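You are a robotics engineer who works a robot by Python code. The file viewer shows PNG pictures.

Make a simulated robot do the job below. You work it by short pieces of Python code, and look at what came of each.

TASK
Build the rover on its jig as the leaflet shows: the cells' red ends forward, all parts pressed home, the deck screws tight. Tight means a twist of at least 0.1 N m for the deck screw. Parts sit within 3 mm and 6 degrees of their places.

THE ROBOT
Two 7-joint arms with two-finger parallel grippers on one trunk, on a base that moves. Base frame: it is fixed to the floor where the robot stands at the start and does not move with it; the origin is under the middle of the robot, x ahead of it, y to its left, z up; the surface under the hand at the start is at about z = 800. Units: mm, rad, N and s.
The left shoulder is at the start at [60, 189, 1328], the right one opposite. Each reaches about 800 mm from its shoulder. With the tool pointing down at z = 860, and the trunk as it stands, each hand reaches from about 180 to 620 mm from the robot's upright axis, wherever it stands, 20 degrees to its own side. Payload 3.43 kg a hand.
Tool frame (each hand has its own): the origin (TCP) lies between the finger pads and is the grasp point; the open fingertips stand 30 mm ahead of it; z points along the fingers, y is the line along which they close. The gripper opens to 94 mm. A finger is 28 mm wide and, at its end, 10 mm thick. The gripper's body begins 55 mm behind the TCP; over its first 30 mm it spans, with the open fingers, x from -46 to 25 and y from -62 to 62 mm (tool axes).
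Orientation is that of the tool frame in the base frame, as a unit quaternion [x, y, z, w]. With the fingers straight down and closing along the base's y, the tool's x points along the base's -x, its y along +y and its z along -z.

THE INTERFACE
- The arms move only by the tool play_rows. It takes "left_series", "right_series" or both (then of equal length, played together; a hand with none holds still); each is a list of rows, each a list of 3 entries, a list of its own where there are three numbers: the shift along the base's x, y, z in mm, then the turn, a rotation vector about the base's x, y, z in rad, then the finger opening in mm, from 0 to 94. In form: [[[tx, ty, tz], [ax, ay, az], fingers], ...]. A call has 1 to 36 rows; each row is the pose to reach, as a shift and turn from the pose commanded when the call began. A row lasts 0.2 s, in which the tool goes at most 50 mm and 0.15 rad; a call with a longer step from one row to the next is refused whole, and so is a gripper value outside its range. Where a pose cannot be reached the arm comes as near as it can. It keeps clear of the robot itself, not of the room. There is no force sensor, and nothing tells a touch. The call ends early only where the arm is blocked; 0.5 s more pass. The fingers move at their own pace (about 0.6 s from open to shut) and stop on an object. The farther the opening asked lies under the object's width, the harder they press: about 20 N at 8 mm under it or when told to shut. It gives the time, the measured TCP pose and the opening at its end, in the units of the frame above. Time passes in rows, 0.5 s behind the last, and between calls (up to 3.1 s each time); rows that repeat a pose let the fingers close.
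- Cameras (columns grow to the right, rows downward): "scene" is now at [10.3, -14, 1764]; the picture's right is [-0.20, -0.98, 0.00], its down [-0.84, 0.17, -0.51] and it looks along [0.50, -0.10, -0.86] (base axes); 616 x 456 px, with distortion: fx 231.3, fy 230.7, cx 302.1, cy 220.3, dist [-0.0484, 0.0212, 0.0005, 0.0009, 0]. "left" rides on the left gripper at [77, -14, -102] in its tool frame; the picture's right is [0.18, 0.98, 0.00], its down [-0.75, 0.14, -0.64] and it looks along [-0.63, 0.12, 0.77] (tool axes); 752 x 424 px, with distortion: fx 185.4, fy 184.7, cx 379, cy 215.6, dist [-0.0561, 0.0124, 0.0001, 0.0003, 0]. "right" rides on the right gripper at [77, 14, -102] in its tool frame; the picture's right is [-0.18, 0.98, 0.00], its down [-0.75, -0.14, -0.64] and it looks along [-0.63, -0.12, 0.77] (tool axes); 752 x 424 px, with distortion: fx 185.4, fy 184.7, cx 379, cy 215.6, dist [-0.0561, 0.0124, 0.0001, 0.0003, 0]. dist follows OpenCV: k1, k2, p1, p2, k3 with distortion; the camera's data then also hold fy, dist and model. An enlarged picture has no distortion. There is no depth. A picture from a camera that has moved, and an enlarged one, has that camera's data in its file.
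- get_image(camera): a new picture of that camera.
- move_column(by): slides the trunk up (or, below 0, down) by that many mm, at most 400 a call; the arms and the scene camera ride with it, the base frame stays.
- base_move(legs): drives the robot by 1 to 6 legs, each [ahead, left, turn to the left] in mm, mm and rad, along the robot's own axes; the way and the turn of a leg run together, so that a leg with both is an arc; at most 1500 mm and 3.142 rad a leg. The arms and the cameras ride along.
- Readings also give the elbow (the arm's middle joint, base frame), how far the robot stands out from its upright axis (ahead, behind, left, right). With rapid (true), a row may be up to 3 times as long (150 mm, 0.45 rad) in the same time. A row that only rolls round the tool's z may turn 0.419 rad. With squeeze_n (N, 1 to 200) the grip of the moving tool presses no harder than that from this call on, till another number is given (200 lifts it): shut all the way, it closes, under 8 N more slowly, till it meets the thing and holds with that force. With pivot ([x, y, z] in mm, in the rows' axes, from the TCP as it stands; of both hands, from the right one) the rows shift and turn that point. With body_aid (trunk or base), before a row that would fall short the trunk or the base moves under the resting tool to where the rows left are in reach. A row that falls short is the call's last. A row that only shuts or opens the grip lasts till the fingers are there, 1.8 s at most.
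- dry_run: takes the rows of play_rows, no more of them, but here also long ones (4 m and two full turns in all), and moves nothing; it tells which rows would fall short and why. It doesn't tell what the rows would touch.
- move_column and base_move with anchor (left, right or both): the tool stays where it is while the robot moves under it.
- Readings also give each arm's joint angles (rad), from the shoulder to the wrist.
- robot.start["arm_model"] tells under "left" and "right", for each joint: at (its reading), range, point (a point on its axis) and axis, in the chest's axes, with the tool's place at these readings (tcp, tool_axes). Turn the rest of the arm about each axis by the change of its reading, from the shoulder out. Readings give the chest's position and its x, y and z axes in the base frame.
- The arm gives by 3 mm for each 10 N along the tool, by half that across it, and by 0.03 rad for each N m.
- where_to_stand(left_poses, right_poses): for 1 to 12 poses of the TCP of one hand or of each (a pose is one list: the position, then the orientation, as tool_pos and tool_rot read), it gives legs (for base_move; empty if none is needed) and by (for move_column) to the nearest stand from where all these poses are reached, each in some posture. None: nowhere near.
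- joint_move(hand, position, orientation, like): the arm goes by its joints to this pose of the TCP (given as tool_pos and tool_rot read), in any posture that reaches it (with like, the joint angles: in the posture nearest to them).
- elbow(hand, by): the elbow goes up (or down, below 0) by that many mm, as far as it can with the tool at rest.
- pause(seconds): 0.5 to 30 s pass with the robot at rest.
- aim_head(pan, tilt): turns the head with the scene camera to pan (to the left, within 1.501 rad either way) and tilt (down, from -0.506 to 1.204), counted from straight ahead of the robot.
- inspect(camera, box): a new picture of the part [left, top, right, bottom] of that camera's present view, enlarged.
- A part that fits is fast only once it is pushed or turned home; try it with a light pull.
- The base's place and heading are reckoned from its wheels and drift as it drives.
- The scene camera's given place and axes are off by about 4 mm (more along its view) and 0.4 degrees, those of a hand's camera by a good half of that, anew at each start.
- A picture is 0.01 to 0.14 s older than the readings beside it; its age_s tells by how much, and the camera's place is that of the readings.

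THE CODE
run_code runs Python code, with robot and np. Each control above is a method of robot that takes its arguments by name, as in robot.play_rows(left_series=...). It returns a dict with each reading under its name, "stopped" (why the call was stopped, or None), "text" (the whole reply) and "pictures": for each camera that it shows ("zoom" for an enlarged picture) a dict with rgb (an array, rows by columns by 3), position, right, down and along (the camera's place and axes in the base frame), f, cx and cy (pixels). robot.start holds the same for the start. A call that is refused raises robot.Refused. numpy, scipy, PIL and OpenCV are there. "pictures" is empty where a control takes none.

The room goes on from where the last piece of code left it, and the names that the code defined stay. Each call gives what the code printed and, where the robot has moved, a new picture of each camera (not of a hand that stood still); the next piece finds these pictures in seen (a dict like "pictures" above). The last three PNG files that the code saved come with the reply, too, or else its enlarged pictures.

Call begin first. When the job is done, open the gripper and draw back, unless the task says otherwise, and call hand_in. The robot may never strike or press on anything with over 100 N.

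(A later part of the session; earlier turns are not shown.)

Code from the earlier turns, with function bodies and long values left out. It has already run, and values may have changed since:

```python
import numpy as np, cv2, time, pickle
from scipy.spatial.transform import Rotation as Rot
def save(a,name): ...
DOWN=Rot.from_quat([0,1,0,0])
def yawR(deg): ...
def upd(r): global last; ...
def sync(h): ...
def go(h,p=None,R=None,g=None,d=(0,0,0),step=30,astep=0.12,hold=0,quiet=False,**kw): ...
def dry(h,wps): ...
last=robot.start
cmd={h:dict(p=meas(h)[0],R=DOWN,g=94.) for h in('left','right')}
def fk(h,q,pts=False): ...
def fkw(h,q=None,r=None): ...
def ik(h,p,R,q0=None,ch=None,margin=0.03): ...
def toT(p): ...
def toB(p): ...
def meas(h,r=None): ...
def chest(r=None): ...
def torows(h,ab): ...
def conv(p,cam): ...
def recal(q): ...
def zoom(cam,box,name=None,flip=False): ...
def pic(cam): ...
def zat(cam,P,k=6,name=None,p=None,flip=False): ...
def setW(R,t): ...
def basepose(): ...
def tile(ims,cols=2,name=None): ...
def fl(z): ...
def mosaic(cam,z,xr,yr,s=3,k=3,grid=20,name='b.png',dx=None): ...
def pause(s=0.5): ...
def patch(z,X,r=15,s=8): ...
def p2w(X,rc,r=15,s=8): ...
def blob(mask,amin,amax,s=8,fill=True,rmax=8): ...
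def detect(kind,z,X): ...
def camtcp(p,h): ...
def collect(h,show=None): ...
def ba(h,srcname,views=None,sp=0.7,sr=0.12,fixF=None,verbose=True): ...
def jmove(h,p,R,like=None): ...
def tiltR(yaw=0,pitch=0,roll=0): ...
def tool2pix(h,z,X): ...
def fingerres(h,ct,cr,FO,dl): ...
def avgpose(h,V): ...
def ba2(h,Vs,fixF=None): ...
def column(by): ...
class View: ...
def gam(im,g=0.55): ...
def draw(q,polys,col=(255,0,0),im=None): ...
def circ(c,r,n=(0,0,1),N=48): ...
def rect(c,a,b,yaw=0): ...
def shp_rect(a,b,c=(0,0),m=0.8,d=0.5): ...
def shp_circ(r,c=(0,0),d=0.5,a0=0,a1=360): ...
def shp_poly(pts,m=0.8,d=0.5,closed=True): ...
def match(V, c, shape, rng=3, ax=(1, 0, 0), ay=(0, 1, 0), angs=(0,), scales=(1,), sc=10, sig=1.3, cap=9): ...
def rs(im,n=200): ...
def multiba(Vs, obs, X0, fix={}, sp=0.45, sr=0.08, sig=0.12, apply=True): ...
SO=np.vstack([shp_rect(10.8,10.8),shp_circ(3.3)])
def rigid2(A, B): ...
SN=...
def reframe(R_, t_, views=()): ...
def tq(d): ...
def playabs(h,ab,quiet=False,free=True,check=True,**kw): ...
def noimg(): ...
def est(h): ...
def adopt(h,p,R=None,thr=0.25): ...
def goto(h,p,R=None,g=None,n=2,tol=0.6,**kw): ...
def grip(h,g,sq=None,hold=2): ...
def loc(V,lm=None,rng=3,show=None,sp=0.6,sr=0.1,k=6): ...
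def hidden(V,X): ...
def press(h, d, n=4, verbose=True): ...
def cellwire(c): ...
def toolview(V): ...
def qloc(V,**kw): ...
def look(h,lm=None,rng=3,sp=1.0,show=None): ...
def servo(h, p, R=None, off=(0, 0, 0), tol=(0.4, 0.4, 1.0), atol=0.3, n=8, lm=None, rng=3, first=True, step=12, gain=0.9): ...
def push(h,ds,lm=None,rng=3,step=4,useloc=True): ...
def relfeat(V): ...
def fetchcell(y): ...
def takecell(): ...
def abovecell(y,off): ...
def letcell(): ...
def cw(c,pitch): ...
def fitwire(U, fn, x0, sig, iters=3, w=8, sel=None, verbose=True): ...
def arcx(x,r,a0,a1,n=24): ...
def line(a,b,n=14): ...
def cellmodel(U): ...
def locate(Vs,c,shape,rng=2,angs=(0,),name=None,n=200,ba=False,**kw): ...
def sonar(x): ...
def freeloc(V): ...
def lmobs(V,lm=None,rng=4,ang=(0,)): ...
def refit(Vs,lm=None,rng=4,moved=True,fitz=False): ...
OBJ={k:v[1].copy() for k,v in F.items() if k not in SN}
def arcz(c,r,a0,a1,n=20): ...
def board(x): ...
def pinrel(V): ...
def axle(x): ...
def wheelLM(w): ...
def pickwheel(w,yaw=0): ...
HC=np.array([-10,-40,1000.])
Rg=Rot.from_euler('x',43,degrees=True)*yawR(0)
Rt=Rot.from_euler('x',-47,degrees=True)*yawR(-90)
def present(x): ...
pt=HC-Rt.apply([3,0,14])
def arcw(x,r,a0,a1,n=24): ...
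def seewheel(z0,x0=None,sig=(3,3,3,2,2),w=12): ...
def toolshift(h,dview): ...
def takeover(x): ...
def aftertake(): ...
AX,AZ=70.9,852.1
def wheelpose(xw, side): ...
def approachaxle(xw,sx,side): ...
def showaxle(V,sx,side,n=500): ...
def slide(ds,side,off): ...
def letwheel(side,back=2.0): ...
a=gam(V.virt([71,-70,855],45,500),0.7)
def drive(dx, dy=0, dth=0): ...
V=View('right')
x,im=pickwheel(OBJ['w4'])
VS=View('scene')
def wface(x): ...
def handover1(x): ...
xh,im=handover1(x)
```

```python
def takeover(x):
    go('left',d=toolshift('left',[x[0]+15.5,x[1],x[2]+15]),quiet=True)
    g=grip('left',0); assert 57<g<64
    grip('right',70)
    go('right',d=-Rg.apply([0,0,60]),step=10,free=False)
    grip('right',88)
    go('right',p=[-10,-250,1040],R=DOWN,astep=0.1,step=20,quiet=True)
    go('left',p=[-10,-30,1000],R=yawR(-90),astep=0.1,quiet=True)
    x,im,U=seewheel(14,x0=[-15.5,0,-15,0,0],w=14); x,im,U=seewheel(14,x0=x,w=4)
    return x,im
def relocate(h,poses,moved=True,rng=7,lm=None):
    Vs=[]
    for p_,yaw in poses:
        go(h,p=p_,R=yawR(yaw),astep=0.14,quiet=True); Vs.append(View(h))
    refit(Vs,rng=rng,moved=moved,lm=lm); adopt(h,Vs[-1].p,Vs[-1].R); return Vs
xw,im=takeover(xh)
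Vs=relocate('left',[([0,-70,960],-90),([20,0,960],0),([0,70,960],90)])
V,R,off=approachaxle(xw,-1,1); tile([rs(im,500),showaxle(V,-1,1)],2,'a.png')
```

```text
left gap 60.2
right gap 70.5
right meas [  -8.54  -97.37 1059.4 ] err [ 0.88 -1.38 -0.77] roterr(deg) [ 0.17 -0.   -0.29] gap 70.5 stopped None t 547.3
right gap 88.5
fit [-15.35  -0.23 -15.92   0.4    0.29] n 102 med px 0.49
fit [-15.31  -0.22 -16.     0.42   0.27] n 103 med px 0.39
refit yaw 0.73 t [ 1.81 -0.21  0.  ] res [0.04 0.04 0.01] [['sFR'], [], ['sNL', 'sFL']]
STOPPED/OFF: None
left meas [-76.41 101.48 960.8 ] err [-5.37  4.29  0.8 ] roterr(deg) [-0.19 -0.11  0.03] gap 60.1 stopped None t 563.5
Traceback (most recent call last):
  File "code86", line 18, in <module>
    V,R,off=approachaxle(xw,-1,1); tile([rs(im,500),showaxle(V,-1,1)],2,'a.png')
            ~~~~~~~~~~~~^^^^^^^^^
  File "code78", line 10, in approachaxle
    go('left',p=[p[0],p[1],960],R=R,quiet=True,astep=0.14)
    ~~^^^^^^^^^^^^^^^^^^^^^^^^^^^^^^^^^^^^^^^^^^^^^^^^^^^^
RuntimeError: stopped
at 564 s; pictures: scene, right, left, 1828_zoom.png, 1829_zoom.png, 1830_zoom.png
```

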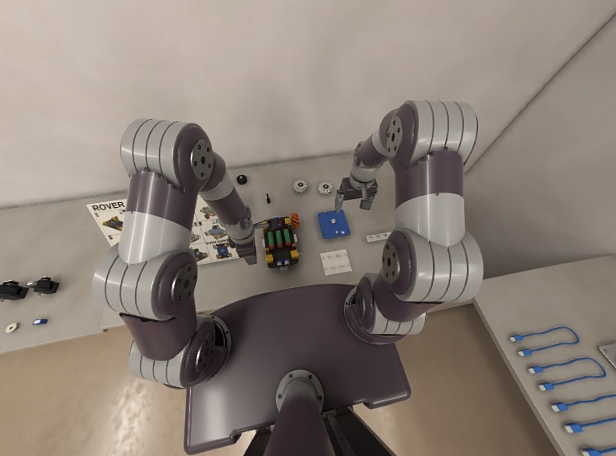

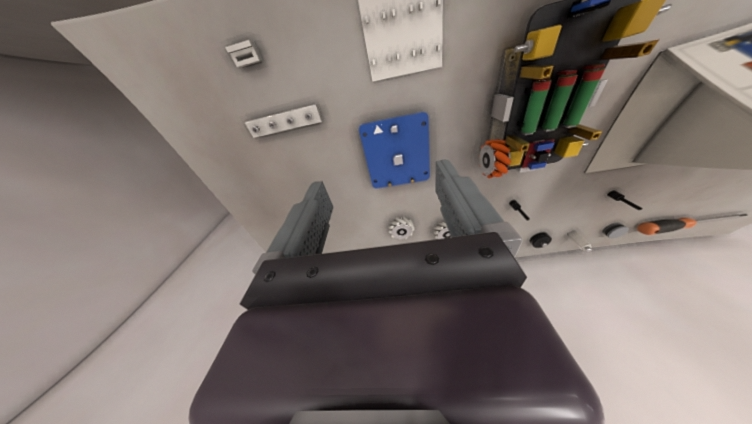

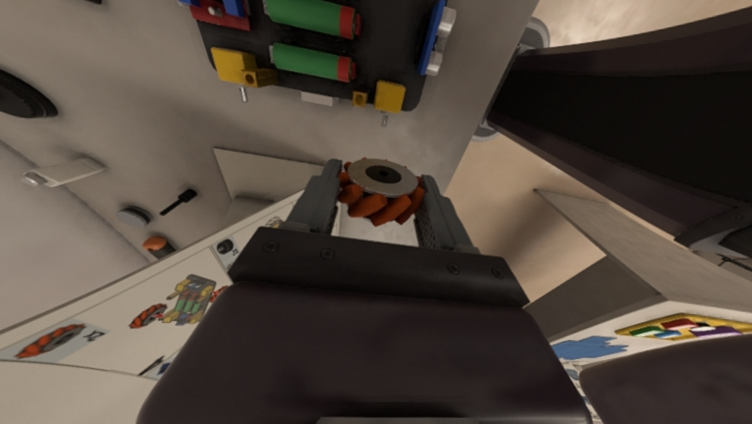

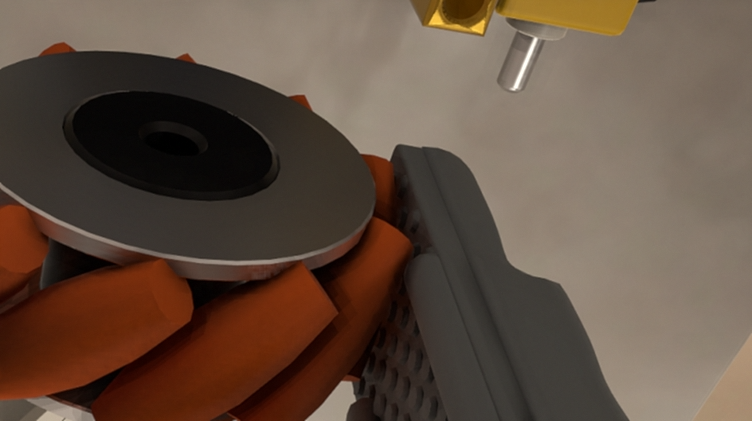

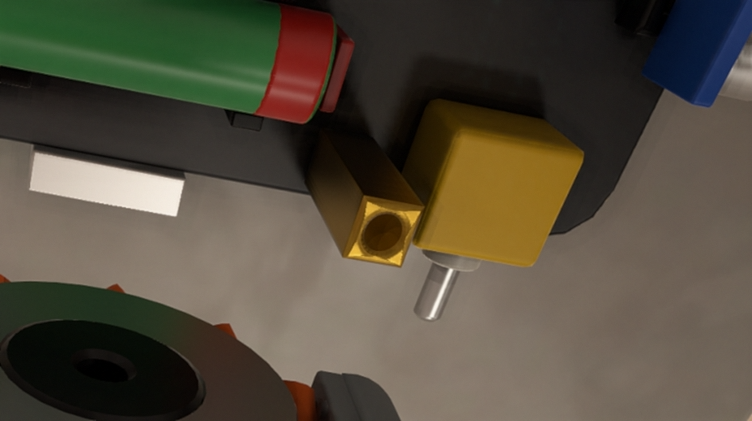

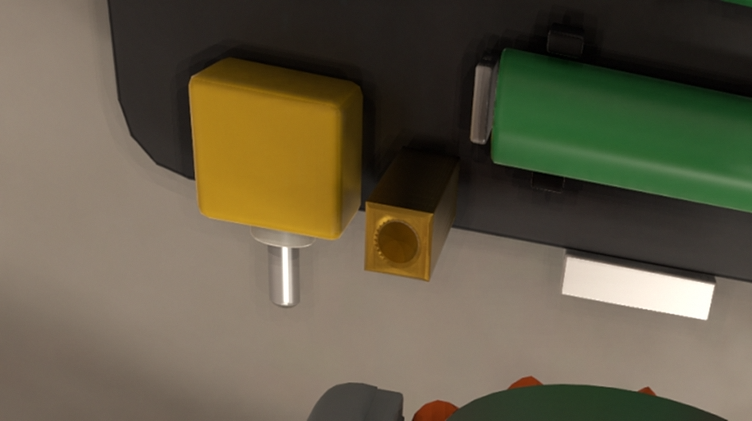

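```python
_Vinit=View.__init__; _Vzoom=View.zoom
def _i(s,h,wait=True): _Vinit(s,h,wait); s.stamp=last['clock']
def _z(s,P,k=6):
    if getattr(s,'stamp',None)!=last['clock']: return None
    return _Vzoom(s,P,k)
View.__init__=_i; View.zoom=_z
def relocate(h,poses,moved=True,rng=7,lm=None):
    Vs=[]
    for p_,yaw in poses:
        go(h,p=p_,R=yawR(yaw),astep=0.14,quiet=True); V=View(h); lmobs(V,lm,rng); Vs.append(V)
    refit(Vs,rng=rng,moved=moved,lm=lm); adopt(h,Vs[-1].p,Vs[-1].R); return Vs
sync('left')
Vs=relocate('left',[([0,70,960],90),([40,20,960],45),([0,60,950],90)],rng=10)
V,R,off=approachaxle(xw,-1,1); tile([rs(im,500),showaxle(V,-1,1)],2,'a.png')
```

```text
refit yaw -0.01 t [-4.14  3.74  0.  ] res [0.04 0.04 0.03 0.01 0.05 0.02 0.01] [['sNL', 'sFL'], ['sNL', 'sFR'], ['sNL', 'sNR', 'sFL']]
loc {'sNL': 0.43, 'sFL': 0.4} E [-1.07 -0.19  0.46 -0.   -0.01 -0.02] res [0.03 0.02] tcp [-73.11  96.52 901.07] rot [ 0.7  -0.42 89.64]
servo 0 err [0.18 0.04 0.04] rot [-0.23 -0.09 -0.12] tcp [-70.85  97.3  868.19] loc {'sNL': 0.44, 'sFL': 0.41} gap 60.1
servo 7 err [-0.15 -0.38 -0.09] rot [ 0.2  -0.13 -0.1 ] tcp [-71.2   91.25 868.17] loc {'sNL': 0.44, 'sFL': 0.42} gap 60.1
loc {'sNL': 0.44, 'sFL': 0.42} E [ 0.58  0.19  0.76 -0.01 -0.01 -0.01] res [0.02 0.01] tcp [-71.2   91.25 868.17] rot [ 0.39 -0.59 89.62]
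at 584 s; pictures: scene, left, a.png
```

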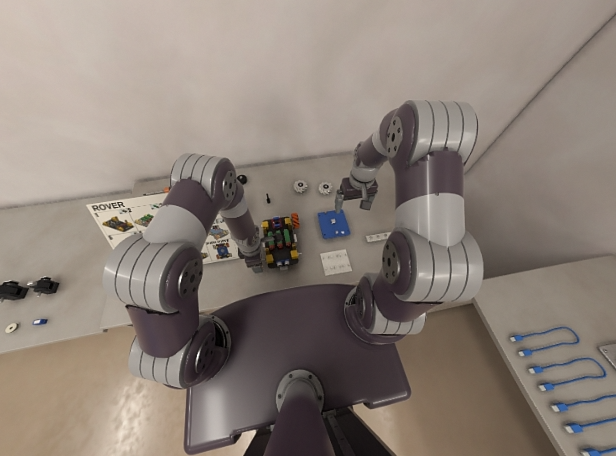

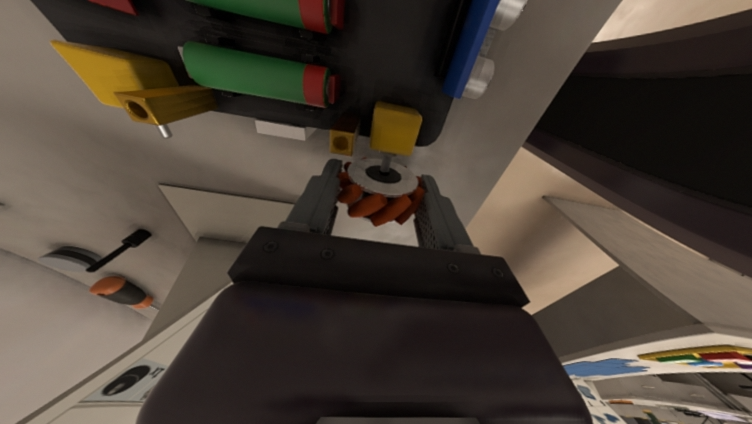

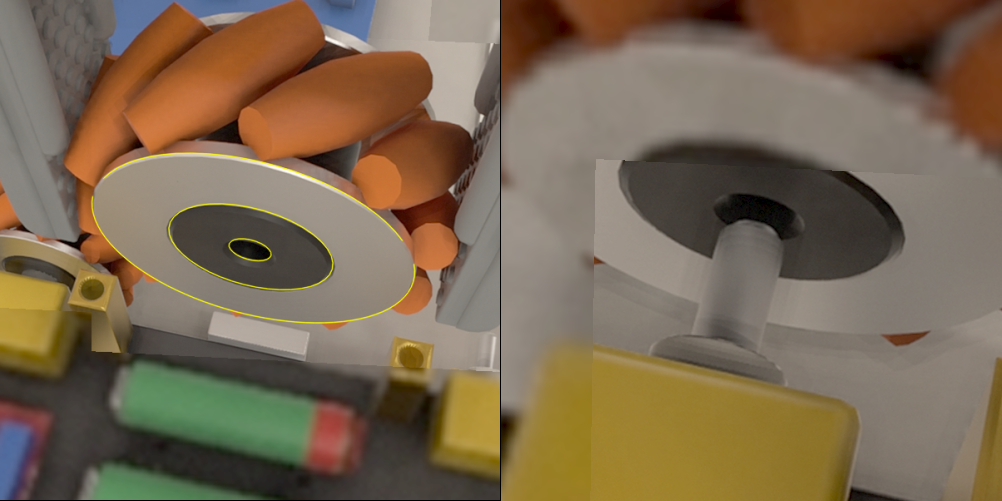

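```python
V=slide([3,3,3,3,2,2,1.5],1,off); save(showaxle(V,-1,1),'a.png')
```

```text
cmd [-71.2   88.25 868.17] read [-70.9   87.79 867.89] lag -0.5 face rel [-70.73  72.7  852.25] drot [-0.01 -0.05  0.07] {'sNL': 0.43, 'sFL': 0.42} gap 60.1
cmd [-71.2   85.25 868.17] read [-70.47  84.37 868.23] lag -0.9 face rel [-70.73  69.75 852.19] drot [-0.   -0.02  0.03] {'sNL': 0.43, 'sFL': 0.44} gap 60.1
cmd [-71.2   82.25 868.17] read [-70.58  82.59 868.34] lag 0.3 face rel [-70.78  67.49 852.16] drot [-0.   -0.03  0.05] {'sNL': 0.43, 'sFL': 0.43} gap 60.1
cmd [-71.2   79.25 868.17] read [-70.49  80.47 868.12] lag 1.2 face rel [-70.84  66.1  852.45] drot [-0.01  0.02 -0.07] {'sNL': 0.44, 'sFL': 0.43} gap 60.1
cmd [-71.2   77.25 868.17] read [-70.22  78.03 869.58] lag 0.8 face rel [-70.79  63.98 852.44] drot [0.01 0.04 0.05] {'sNL': 0.4, 'sFL': 0.42} gap 60.1
cmd [-71.2   75.25 868.17] read [-70.48  75.6  869.11] lag 0.3 face rel [-71.22  61.77 852.65] drot [-0.    0.02  0.04] {'sNL': 0.41, 'sFL': 0.44} gap 60.1
cmd [-71.2   73.75 868.17] read [-70.78  76.02 869.14] lag 2.3 face rel [-71.16  62.05 852.41] drot [ 0.    0.05 -0.  ] {'sNL': 0.41, 'sFL': 0.43} gap 60.1
at 591 s; pictures: scene, left, a.png
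```

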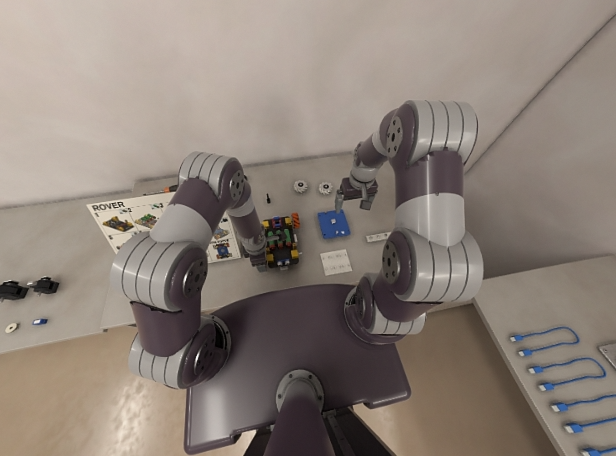

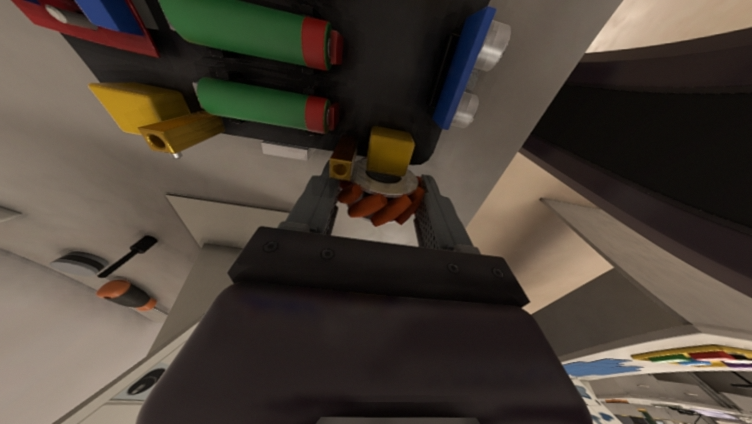

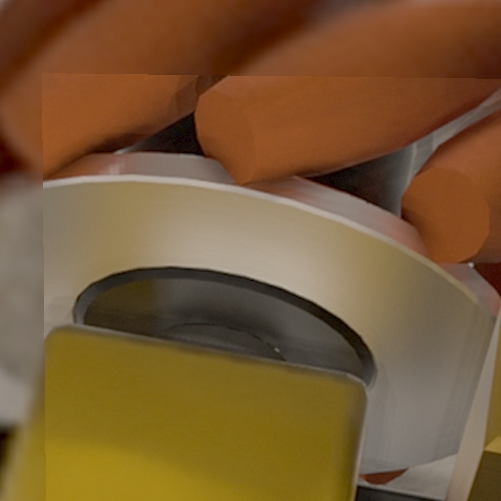

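```python
V=slide([1.2,-3,-1.5,-1.5,-1.3],1,off)
assert abs((V.p+V.R.apply(off))[1])<62.8
V=letwheel(1); V.cover([[-71,74,870],[-71,74,850]],6); a=gam(V.virt([-71,70,855],45,400),0.7)
go('left',p=[-90,110,1030],R=yawR(60),g=90,astep=0.14,quiet=True)
go('left',p=[-110,230,1160],R=DOWN,astep=0.14,quiet=True)
drive(140)
print(OBJ['w2'],OBJ['w3'])
x,im=pickwheel(OBJ['w3']); tile([a,rs(im,400)],2,'a.png')
```

```text
cmd [-71.2   72.55 868.17] read [-71.88  75.88 868.2 ] lag 3.3 face rel [-71.31  61.51 852.54] drot [-0.01  0.17 -0.36] {'sNL': 0.46, 'sFL': 0.43} gap 60.1
cmd [-71.2   75.55 868.17] read [-70.07  76.89 868.96] lag 1.3 face rel [-71.13  62.1  852.27] drot [ 0.   -0.01  0.05] {'sNL': 0.42, 'sFL': 0.43} gap 60.1
cmd [-71.2   77.05 868.17] read [-71.13  75.58 868.27] lag -1.5 face rel [-71.15  61.94 852.19] drot [-0.01  0.04 -0.01] {'sNL': 0.45, 'sFL': 0.44} gap 60.1
cmd [-71.2   78.55 868.17] read [-71.5   77.53 867.42] lag -1.0 face rel [-70.94  62.13 851.61] drot [-0.   -0.07  0.1 ] {'sNL': 0.46, 'sFL': 0.44} gap 60.1
cmd [-71.2   79.85 868.17] read [-71.13  80.18 867.87] lag 0.3 face rel [-70.63  65.   851.79] drot [-0.   -0.09  0.2 ] {'sNL': 0.43, 'sFL': 0.43} gap 60.1
Traceback (most recent call last):
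  File "code89", line 2, in <module>
    assert abs((V.p+V.R.apply(off))[1])<62.8
           ^^^^^^^^^^^^^^^^^^^^^^^^^^^^^^^^^
AssertionError
at 597 s; pictures: scene, left, 1965_zoom.png, 1969_zoom.png, 1970_zoom.png
```

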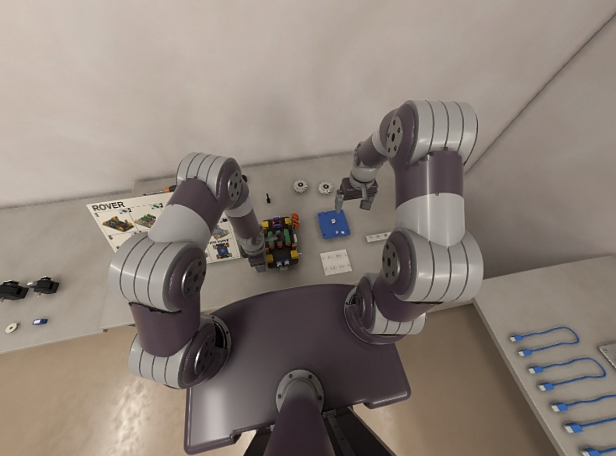

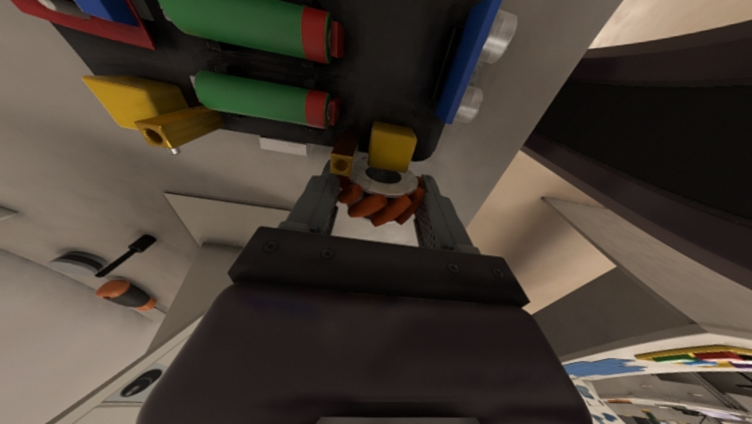

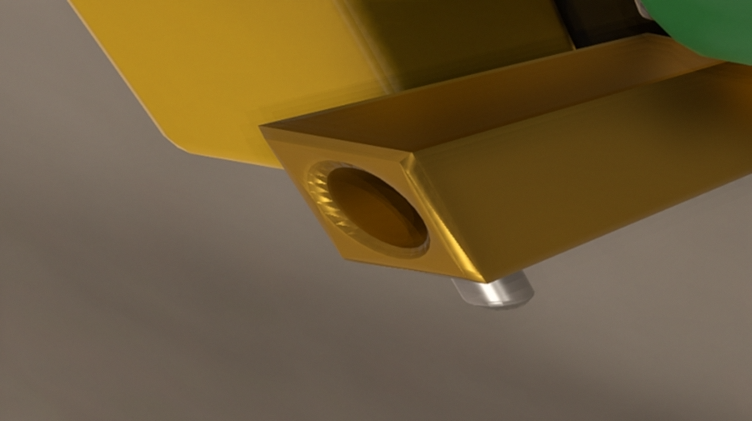

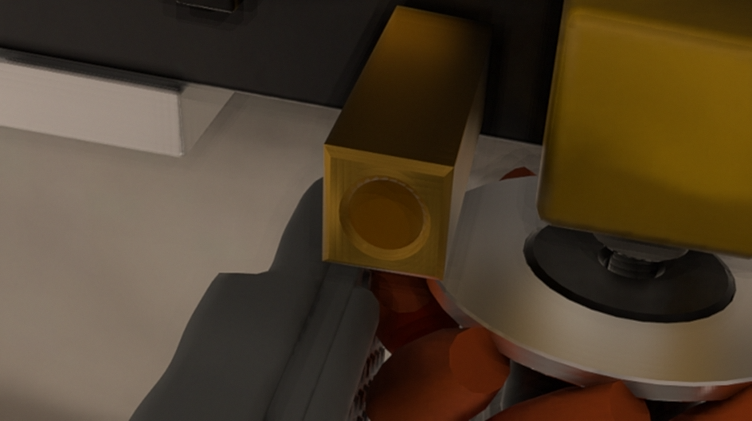

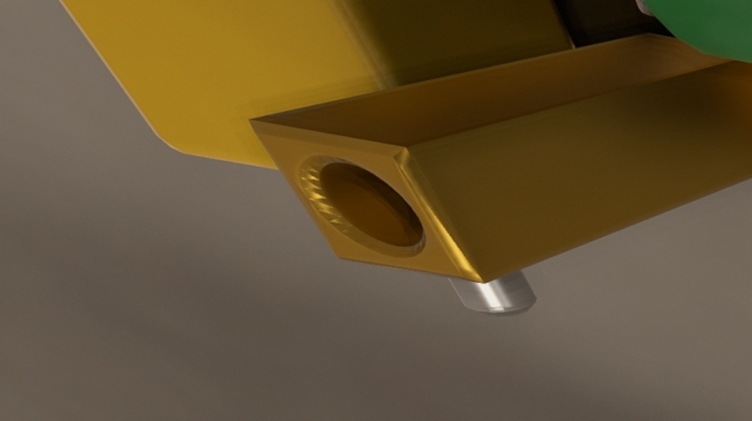

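```python
V=slide([2,2,1.5,1.3],1,off); a=showaxle(V,-1,1)
V=slide([-2.5,-2],1,off)
tile([a,showaxle(V,-1,1)],2,'a.png')
```

```text
cmd [-71.2   77.85 868.17] read [-69.65  78.14 868.26] lag 0.3 face rel [-70.57  62.4  851.74] drot [ 0.01 -0.18  0.36] {'sNL': 0.43, 'sFL': 0.43} gap 60.1
cmd [-71.2   75.85 868.17] read [-70.68  76.17 867.92] lag 0.3 face rel [-70.71  61.75 851.97] drot [-0.01 -0.03  0.06] {'sNL': 0.46, 'sFL': 0.43} gap 60.1
cmd [-71.2   74.35 868.17] read [-70.33  75.88 867.34] lag 1.5 face rel [-70.86  61.47 852.01] drot [-0.01 -0.01 -0.04] {'sNL': 0.48, 'sFL': 0.44} gap 60.1
cmd [-71.2   73.05 868.17] read [-71.77  76.27 867.57] lag 3.2 face rel [-70.98  61.34 852.18] drot [-0.01  0.07 -0.18] {'sNL': 0.46, 'sFL': 0.44} gap 60.1
cmd [-71.2   75.55 868.17] read [-71.25  76.03 867.79] lag 0.5 face rel [-71.11  61.55 851.91] drot [-0.01  0.12 -0.22] {'sNL': 0.46, 'sFL': 0.43} gap 60.1
cmd [-71.2   77.55 868.17] read [-70.59  77.58 867.98] lag 0.0 face rel [-71.04  62.32 851.61] drot [ 0.    0.03 -0.05] {'sNL': 0.44, 'sFL': 0.43} gap 60.1
at 602 s; pictures: scene, left, a.png
```

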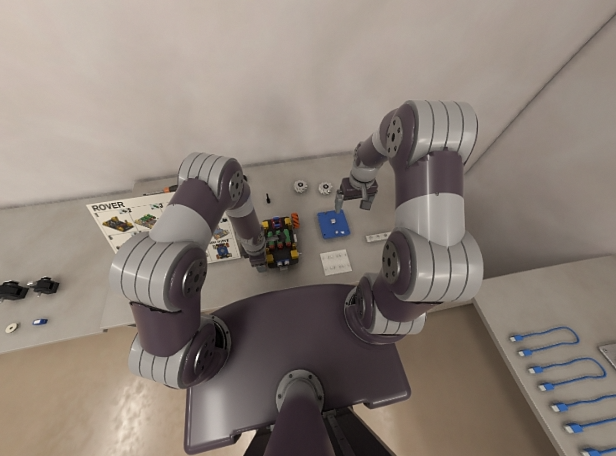

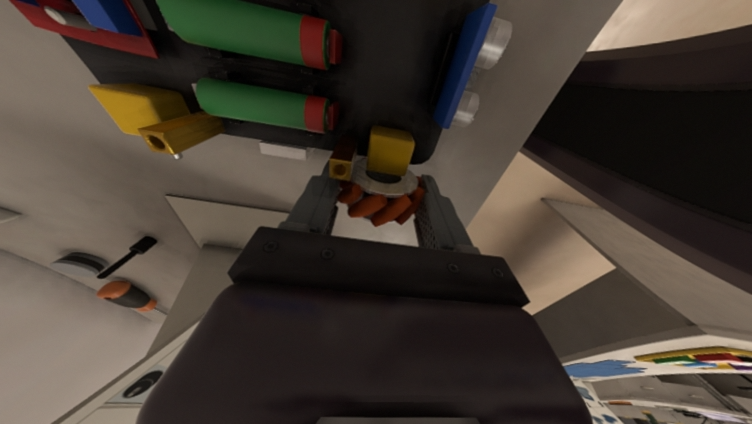

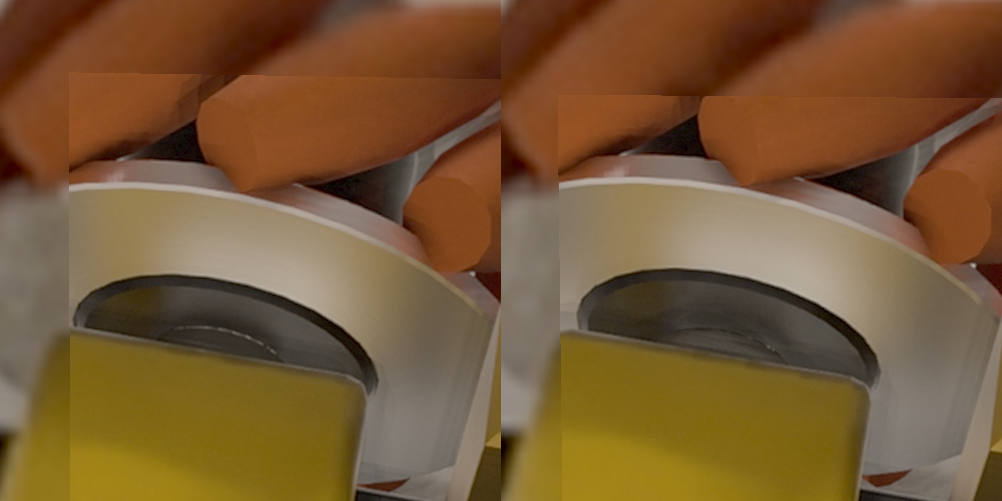

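```python
V=slide([2,2.3],1,off)
V=letwheel(1,back=-2.0); V.cover([[-71,74,870],[-71,74,850]],6); a=gam(V.virt([-71,70,855],45,400),0.7)
go('left',p=[-90,110,1030],R=yawR(60),g=90,astep=0.14,quiet=True)
go('left',p=[-110,230,1160],R=DOWN,astep=0.14,quiet=True)
drive(140)
OBJ['w2']=np.array([238,-241,826.]); OBJ['w3']=np.array([269,-129.5,826.])
x,im=pickwheel(OBJ['w3']); tile([a,rs(im,400)],2,'a.png')
```

```text
cmd [-71.2   75.55 868.17] read [-71.1   76.58 867.71] lag 1.0 face rel [-70.86  61.5  851.84] drot [-0.    0.07 -0.15] {'sNL': 0.45, 'sFL': 0.44} gap 60.1
cmd [-71.2   73.25 868.17] read [-71.17  75.52 867.6 ] lag 2.3 face rel [-70.97  61.31 852.08] drot [-0.01  0.15 -0.35] {'sNL': 0.47, 'sFL': 0.44} gap 60.1
left gap 71.9
loc {'sNL': 0.44, 'sFL': 0.42} E [ 1.14  1.31  0.3   0.01  0.02 -0.27] res [0.25 0.16] tcp [-70.28  77.15 958.79] rot [ 0.56 -0.47 89.33]
drive None (array([-262.31,    5.87]), np.float64(-0.0008848706071808154)) [  30.88  233.01 1157.2 ] [ 134.61 -251.96 1037.7 ]
loc {'disc': 0.37} E [-1.73  4.81 -1.04  0.    0.   -0.  ] res [0.01] tcp [ 270.26 -126.15  898.43] rot [0.06 0.03 0.34]
servo 1 err [-0.64  0.72  0.57] rot [-0.01  0.17 -0.23] tcp [ 268.36 -128.78  868.57] loc {'disc': 0.42} gap 88.5
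right meas [ 270.01 -132.68  835.4 ] err [ 1.64 -3.9   0.9 ] roterr(deg) [-0.1  -0.16 -0.21] gap 88.5 stopped None t 620.9
right gap 61.0
right meas [ 268.47 -133.16  860.5 ] err [ 0.11 -4.39  1.  ] roterr(deg) [-0.24 -0.37 -0.09] gap 61.0 stopped None t 623.3
fit [  0.53   0.19 -10.15  -0.71  -0.98] n 76 med px 0.44
at 624 s; pictures: scene, right, left, a.png
```

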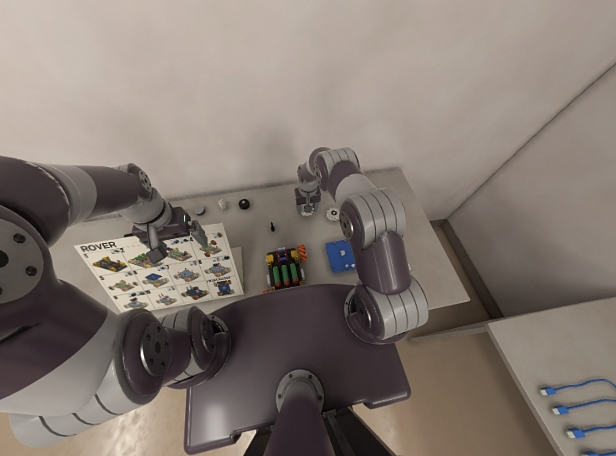

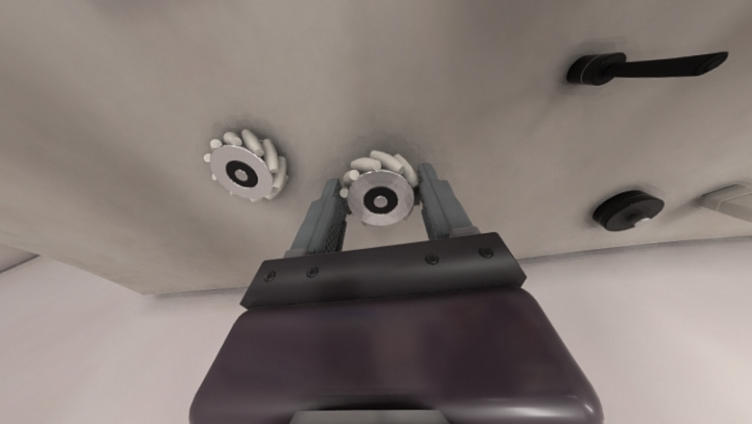

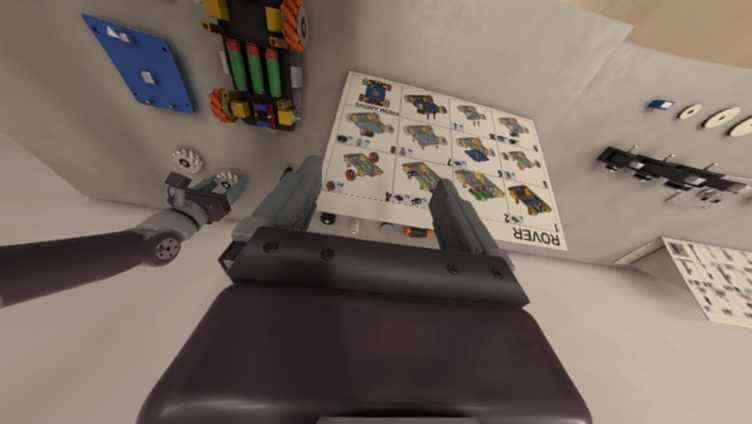

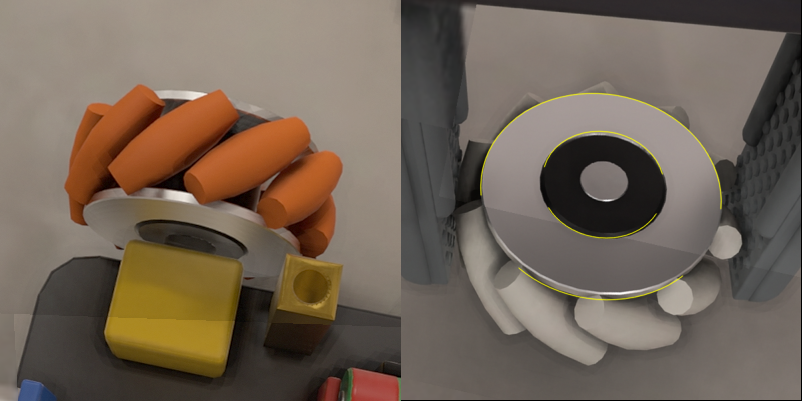

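```python
sync('right')
go('right',p=[200,-160,1000],quiet=True)
A=View('left'); B=View('scene')
pts={'top':np.array([125,157,1062.]),'bot':np.array([-30,161,813.])}; ims=[];QQ={}
for k,P in pts.items():
    for n,V in (('l',A),('s',B)):
        V.cover([P],6); QQ[k+n]=V.virt(P,30,300,up=(1,0,0)); ims.append(draw(QQ[k+n],[[P]]))
tile(ims,4,'b.png')
drive(-135)
xh,im=handover1(x); save(rs(im,400),'a.png')
```

```text
drive None (array([-399.55,    8.66]), np.float64(-0.0018848706071808163)) [-101.83  233.08 1156.1 ] [  66.11 -160.74  997.6 ]
right meas [ -13.37  -54.55 1018.9 ] err [-2.83  1.03  2.46] roterr(deg) [-0.08 -0.4   0.05] gap 61.0 stopped None t 631.1
[0.038, 0.087, 1.124, 1.485, 1.115, 0.859, -0.979]
left meas [ -11.74   36.79 1078.6 ] err [-1.74 -0.89  2.07] roterr(deg) [-0.28  0.18 -0.1 ] gap 89.9 stopped None t 636.7
[-0.026, 0.265, 0.59, 1.874, 1.237, 0.888, -2.599]
start [-15.5    1.7  -66.54] 0.2072000503540039
fit [-15.63   1.47 -64.44   0.66  -0.14] n 103 med px 0.81
left meas [ -12.17  -33.01 1012.3 ] err [-3.64 -1.36 -0.1 ] roterr(deg) [-0.04  0.03  0.22] gap 89.9 stopped None t 640.3
start [-15.5   -2.03 -15.4 ] 0.26353153586387634
fit [-15.74  -1.97 -14.04   0.25  -0.35] n 96 med px 0.43
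at 641 s; pictures: scene, right, left, b.png, a.png
```

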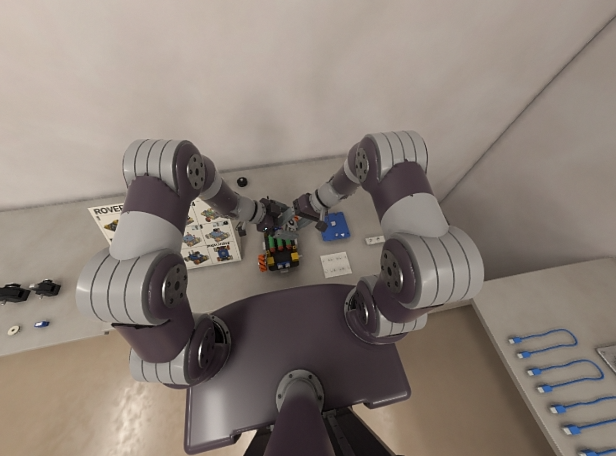

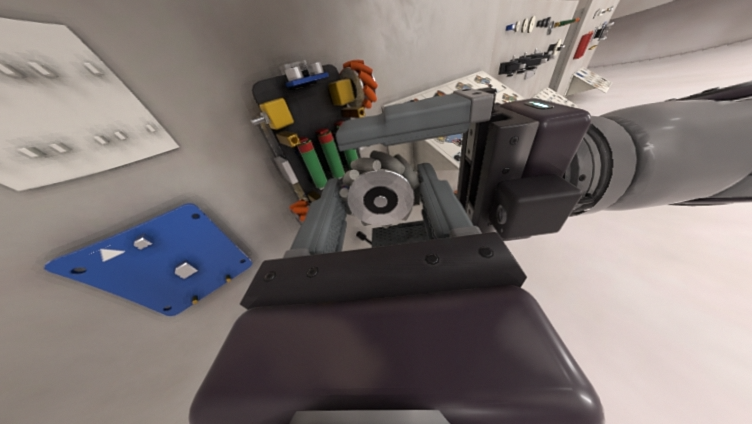

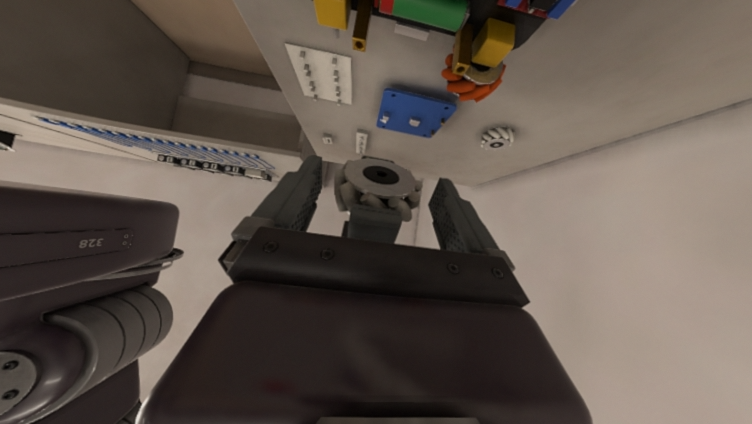

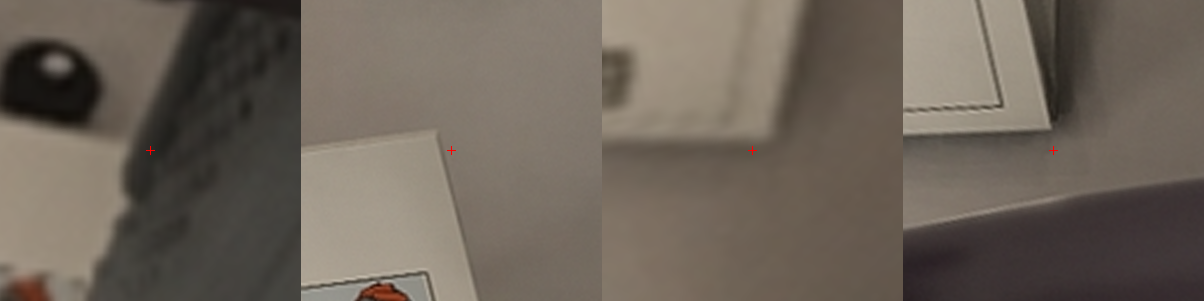

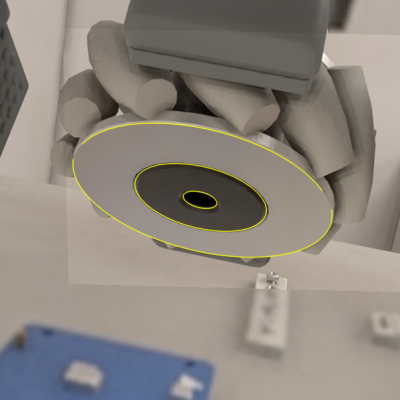

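```python
xw,im=takeover(xh)
def approachaxle(xw,sx,side,gap=79):
    R,off=wheelpose(xw,side); tgt=np.array([sx*AX,side*gap,AZ]); p=tgt-R.apply(off)
    go('left',p=[p[0],p[1],960],R=R,quiet=True,astep=0.14,step=15)
    V=look('left',rng=6); adopt('left',V.p,V.R)
    go('left',p=[p[0],p[1],900],R=R,quiet=True,step=10)
    V=look('left',rng=6); print(V.msg); adopt('left',V.p,V.R)
    V=servo('left',tgt,R,off=off,tol=(0.8,1.5,0.8),step=8)
    V=servo('left',[sx*AX,side*77,AZ],R,off=off,tol=(0.45,1.0,0.45),step=4); print(V.msg)
    return V,R,off
go('left',p=[10,0,970],R=yawR(0),astep=0.14,quiet=True)
Vs=relocate('left',[([40,20,960],45),([0,60,950],90),([50,60,960],90)],rng=10)
V,R,off=approachaxle(xw,1,1); tile([rs(im,400),showaxle(V,1,1,400),zat('scene',[71,130,950],4)],3,'a.png')
```

```text
left gap 61.4
right gap 69.7
right meas [ -14.05  -98.2  1062.1 ] err [-3.51 -1.7   1.78] roterr(deg) [ 0.07 -0.01 -0.04] gap 69.7 stopped None t 645.1
right gap 87.8
fit [-16.01  -0.19 -13.55   0.45  -0.11] n 101 med px 0.48
fit [-16.07  -0.16 -13.38   0.44  -0.24] n 98 med px 0.44
refit yaw 0.79 t [ 0.24 -0.05  0.  ] res [0.06 0.06 0.02 0.03 0.02 0.02 0.04 0.05 0.03 0.06] [['sNL', 'sNR', 'sFR'], ['sNL', 'sNR', 'sFL'], ['sNL', 'sNR', 'sFL', 'sFR']]
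loc {'sNL': 0.36, 'sFL': 0.37} E [ 0.3   0.09 -0.08  0.   -0.    0.  ] res [0.] tcp [ 72.    95.29 902.76] rot [ 0.11 -0.24 90.27]
servo 1 err [ 0.04 -0.06  0.28] rot [-0.13 -0.15 -0.13] tcp [ 70.72  94.94 865.85] loc {'sNL': 0.33, 'sFL': 0.4} gap 61.2
servo 5 err [0.27 0.63 0.1 ] rot [-0.11 -0.05 -0.11] tcp [ 70.97  93.62 865.67] loc {'sNL': 0.33, 'sFL': 0.39} gap 61.3
loc {'sNL': 0.33, 'sFL': 0.39} E [-0.7  -0.79  0.06  0.   -0.   -0.  ] res [0.01] tcp [ 70.97  93.62 865.67] rot [ 0.22 -0.3  90.13]
at 672 s; pictures: scene, right, left, a.png
```

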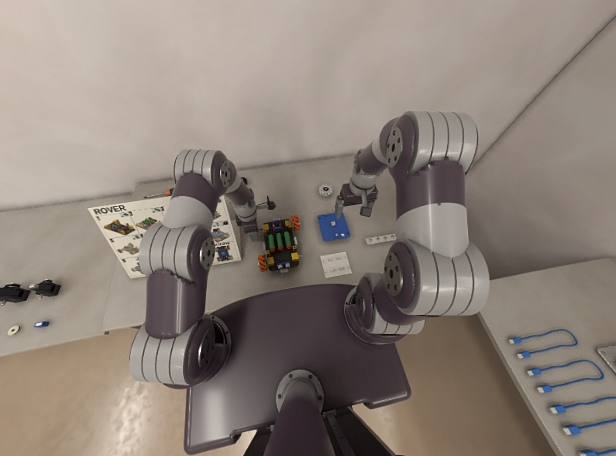

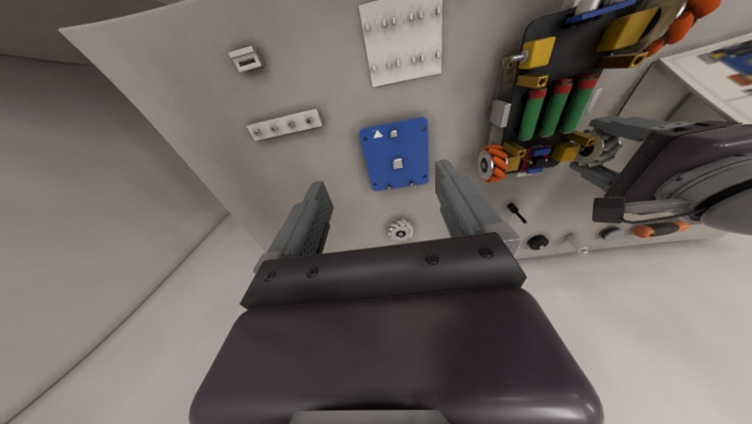

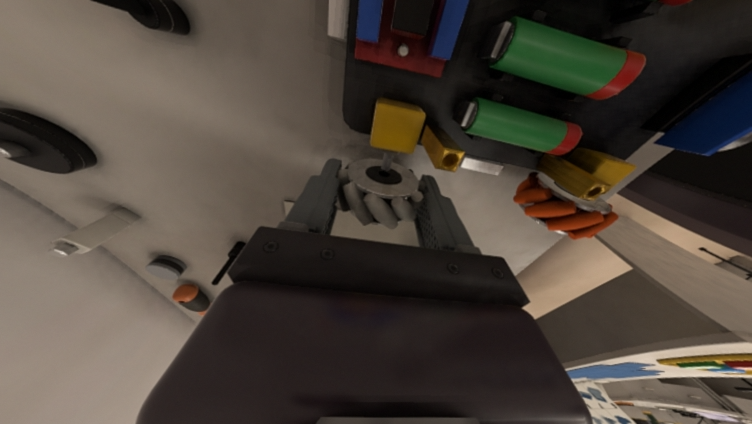

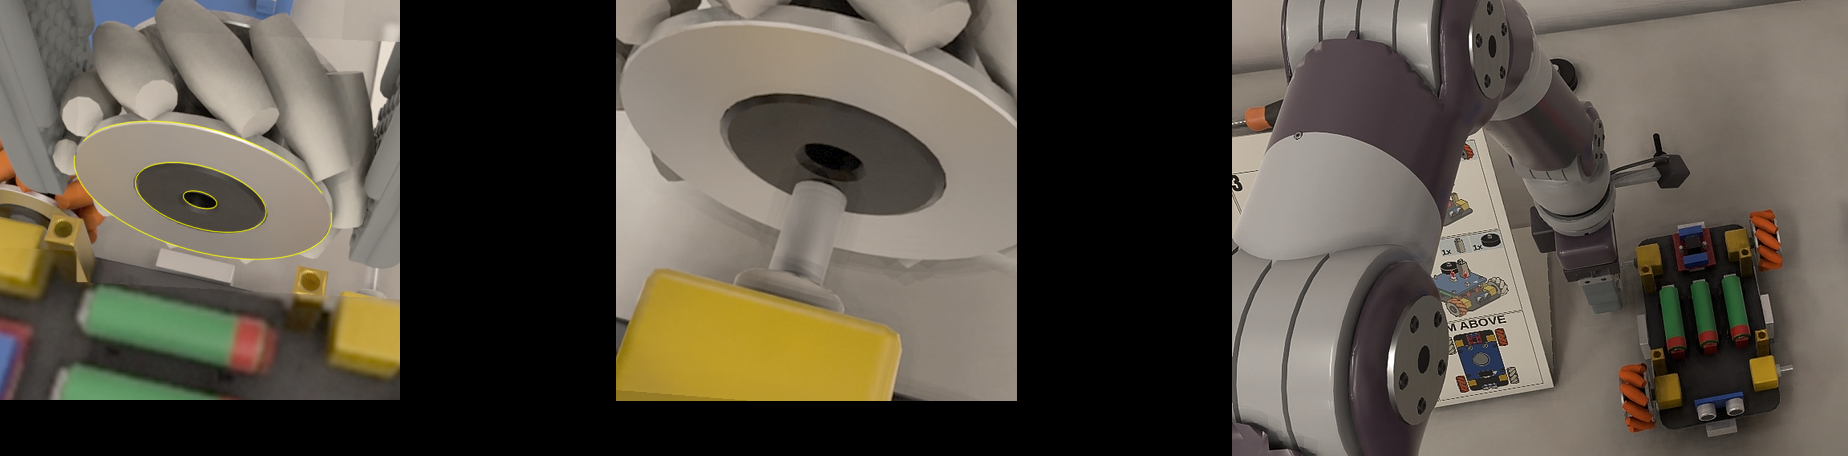

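```python
LM={k:(v,SO,0.31) for k,v in SN.items()}
V=servo('left',[AX,76.5,AZ],R,off=off,tol=(0.45,1.0,0.45),step=4); print(V.msg)
V=slide([3,3,3,3,2,2,1.5,1.2],1,off); save(showaxle(V,1,1,400),'a.png')
```

```text
servo 8 err [ 0.51 -0.31 -0.15] rot [ 0.    0.05 -0.07] tcp [ 71.22  92.15 865.46] loc {'sNL': 0.31, 'sFL': 0.38} gap 61.3
loc {'sNL': 0.31, 'sFL': 0.38} E [-1.06 -0.23 -0.05  0.   -0.02  0.01] res [0.02 0.02] tcp [ 71.22  92.15 865.46] rot [ 0.39 -0.32 90.17]
cmd [ 71.22  89.15 865.46] read [ 71.51  88.86 866.31] lag -0.3 face rel [ 71.8   72.56 852.62] drot [ 0. -0.  0.] {'sNL': 0.3, 'sFL': 0.4} gap 61.3
cmd [ 71.22  86.15 865.46] read [ 71.44  85.94 866.39] lag -0.2 face rel [ 71.    70.42 852.35] drot [ 0.   -0.12  0.11] {'sNL': 0.31, 'sFL': 0.37} gap 61.3
cmd [ 71.22  83.15 865.46] read [ 71.62  82.68 865.78] lag -0.5 face rel [ 71.    67.41 852.43] drot [-0.01 -0.18  0.31] {'sNL': 0.31, 'sFL': 0.35} gap 61.3
cmd [ 71.22  80.15 865.46] read [ 71.94  79.67 866.55] lag -0.5 face rel [ 71.14  65.02 852.73] drot [-0.   -0.27  0.36] {'sNL': 0.31, 'sFL': 0.35} gap 61.3
cmd [ 71.22  78.15 865.46] read [ 72.37  77.24 865.05] lag -0.9 face rel [ 71.    62.54 852.42] drot [-0.02 -0.23  0.45] {'sNL': 0.33, 'sFL': 0.35} gap 61.3
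cmd [ 71.22  76.15 865.46] read [ 71.87  76.4  865.81] lag 0.2 face rel [ 71.22  61.86 852.29] drot [-0.01 -0.31  0.5 ] {'sNL': 0.32, 'sFL': 0.35} gap 61.1
cmd [ 71.22  74.65 865.46] read [ 72.3   76.25 866.32] lag 1.6 face rel [ 71.36  61.73 852.5 ] drot [-0.   -0.36  0.52] {'sNL': 0.32, 'sFL': 0.33} gap 61.1
cmd [ 71.22  73.45 865.46] read [ 73.08  76.24 866.23] lag 2.8 face rel [ 71.62  61.53 852.98] drot [-0.01 -0.36  0.76] {'sNL': 0.32, 'sFL': 0.34} gap 61.1
at 690 s; pictures: scene, left, a.png
```

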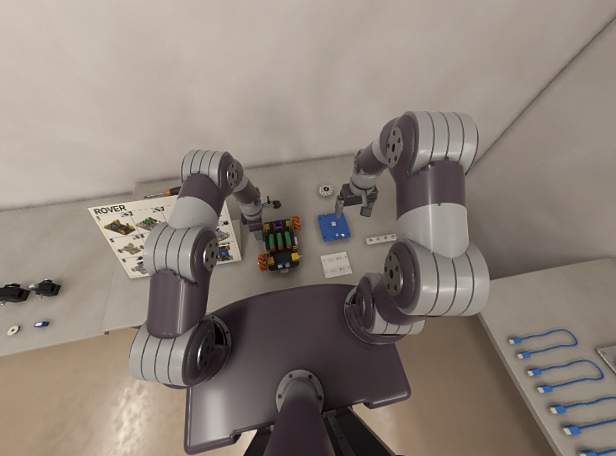

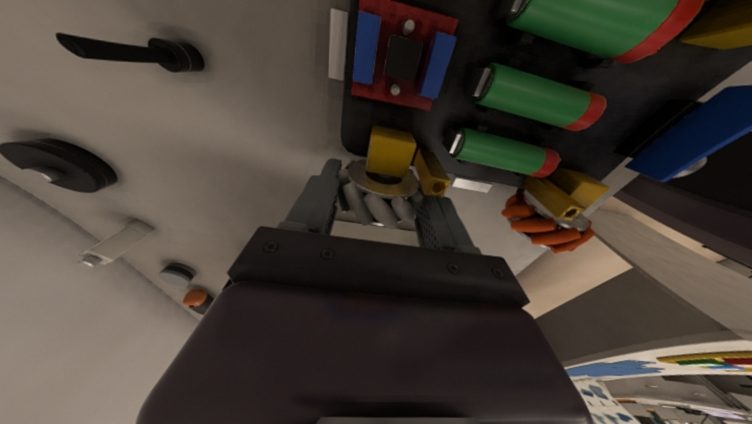

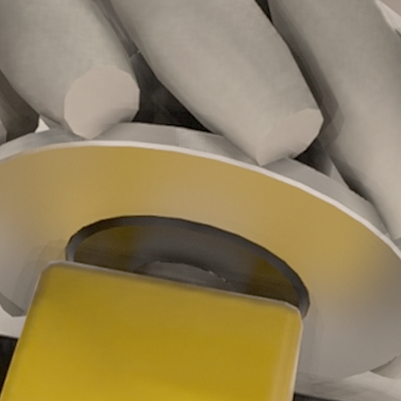

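```python
V=slide([0.7,-3.2,-1.6,1.8,2.6],1,off)
assert abs((V.p+V.R.apply(off))[1])<62.3
V=letwheel(1,back=-2.3); V.cover([[71,74,870],[71,74,850]],6); a=gam(V.virt([71,70,855],45,400),0.7)
go('left',p=[0,60,1000],R=yawR(80),g=90,astep=0.14,quiet=True)
go('left',p=[-90,110,1050],R=yawR(50),astep=0.14,quiet=True)
go('left',p=[-110,230,1160],R=DOWN,astep=0.14,quiet=True)
drive(110)
x,im=pickwheel(OBJ['w2']); tile([a,rs(im,400)],2,'a.png')
sync('right'); go('right',p=[170,-200,1000],quiet=True)
drive(-105)
xh,im=handover1(x); save(rs(im,400),'b.png')
```

```text
cmd [ 71.22  72.75 865.46] read [ 73.18  76.24 865.95] lag 3.5 face rel [ 71.62  61.47 852.94] drot [-0.01 -0.34  0.8 ] {'sNL': 0.33, 'sFL': 0.34} gap 61.0
cmd [ 71.22  75.95 865.46] read [ 73.37  76.53 865.96] lag 0.6 face rel [ 71.53  61.41 852.7 ] drot [-0.01 -0.34  0.64] {'sNL': 0.33, 'sFL': 0.33} gap 61.0
cmd [ 71.22  77.55 865.46] read [ 71.3   76.09 867.02] lag -1.5 face rel [ 71.29  61.84 852.33] drot [ 0.   -0.25  0.18] {'sNL': 0.32, 'sFL': 0.33} gap 61.0
cmd [ 71.22  75.75 865.46] read [ 71.98  76.37 866.69] lag 0.6 face rel [ 71.33  61.69 852.32] drot [ 0.   -0.36  0.4 ] {'sNL': 0.32, 'sFL': 0.33} gap 61.0
cmd [ 71.22  73.15 865.46] read [ 72.95  76.76 866.56] lag 3.6 face rel [ 71.65  61.51 852.97] drot [-0.   -0.37  0.79] {'sNL': 0.32, 'sFL': 0.32} gap 61.0
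left gap 72.3
loc {'sNL': 0.39, 'sNR': 0.41, 'sFL': 0.38} E [-1.91  1.78 -0.15  0.07 -0.03  0.86] res [0.02 0.1  0.15] tcp [ 70.59  79.86 957.61] rot [ 0.63 -0.54 90.77]
drive None (array([-288.29,   14.07]), np.float64(-0.010593821571201117)) [   4.56  231.19 1157.6 ] [  97.63 -248.48 1038.5 ]
loc {'disc': 0.31} E [-1.    2.14 -0.64  0.    0.    0.  ] res [0.] tcp [ 231.9  -239.63  900.98] rot [ 0.02 -0.04  0.17]
loc: nothing {'disc': 0.3}
Traceback (most recent call last):
  File "code95", line 8, in <module>
    x,im=pickwheel(OBJ['w2']); tile([a,rs(im,400)],2,'a.png')
         ~~~~~~~~~^^^^^^^^^^^
  File "code72", line 7, in pickwheel
    V=servo('right',[w[0],w[1],868],R,lm=lm,tol=(0.8,0.8,2),atol=0.4,rng=5)
RuntimeError: no landmarks
at 711 s; pictures: scene, right, left, 2325_zoom.png, 2330_zoom.png, 2334_zoom.png
```

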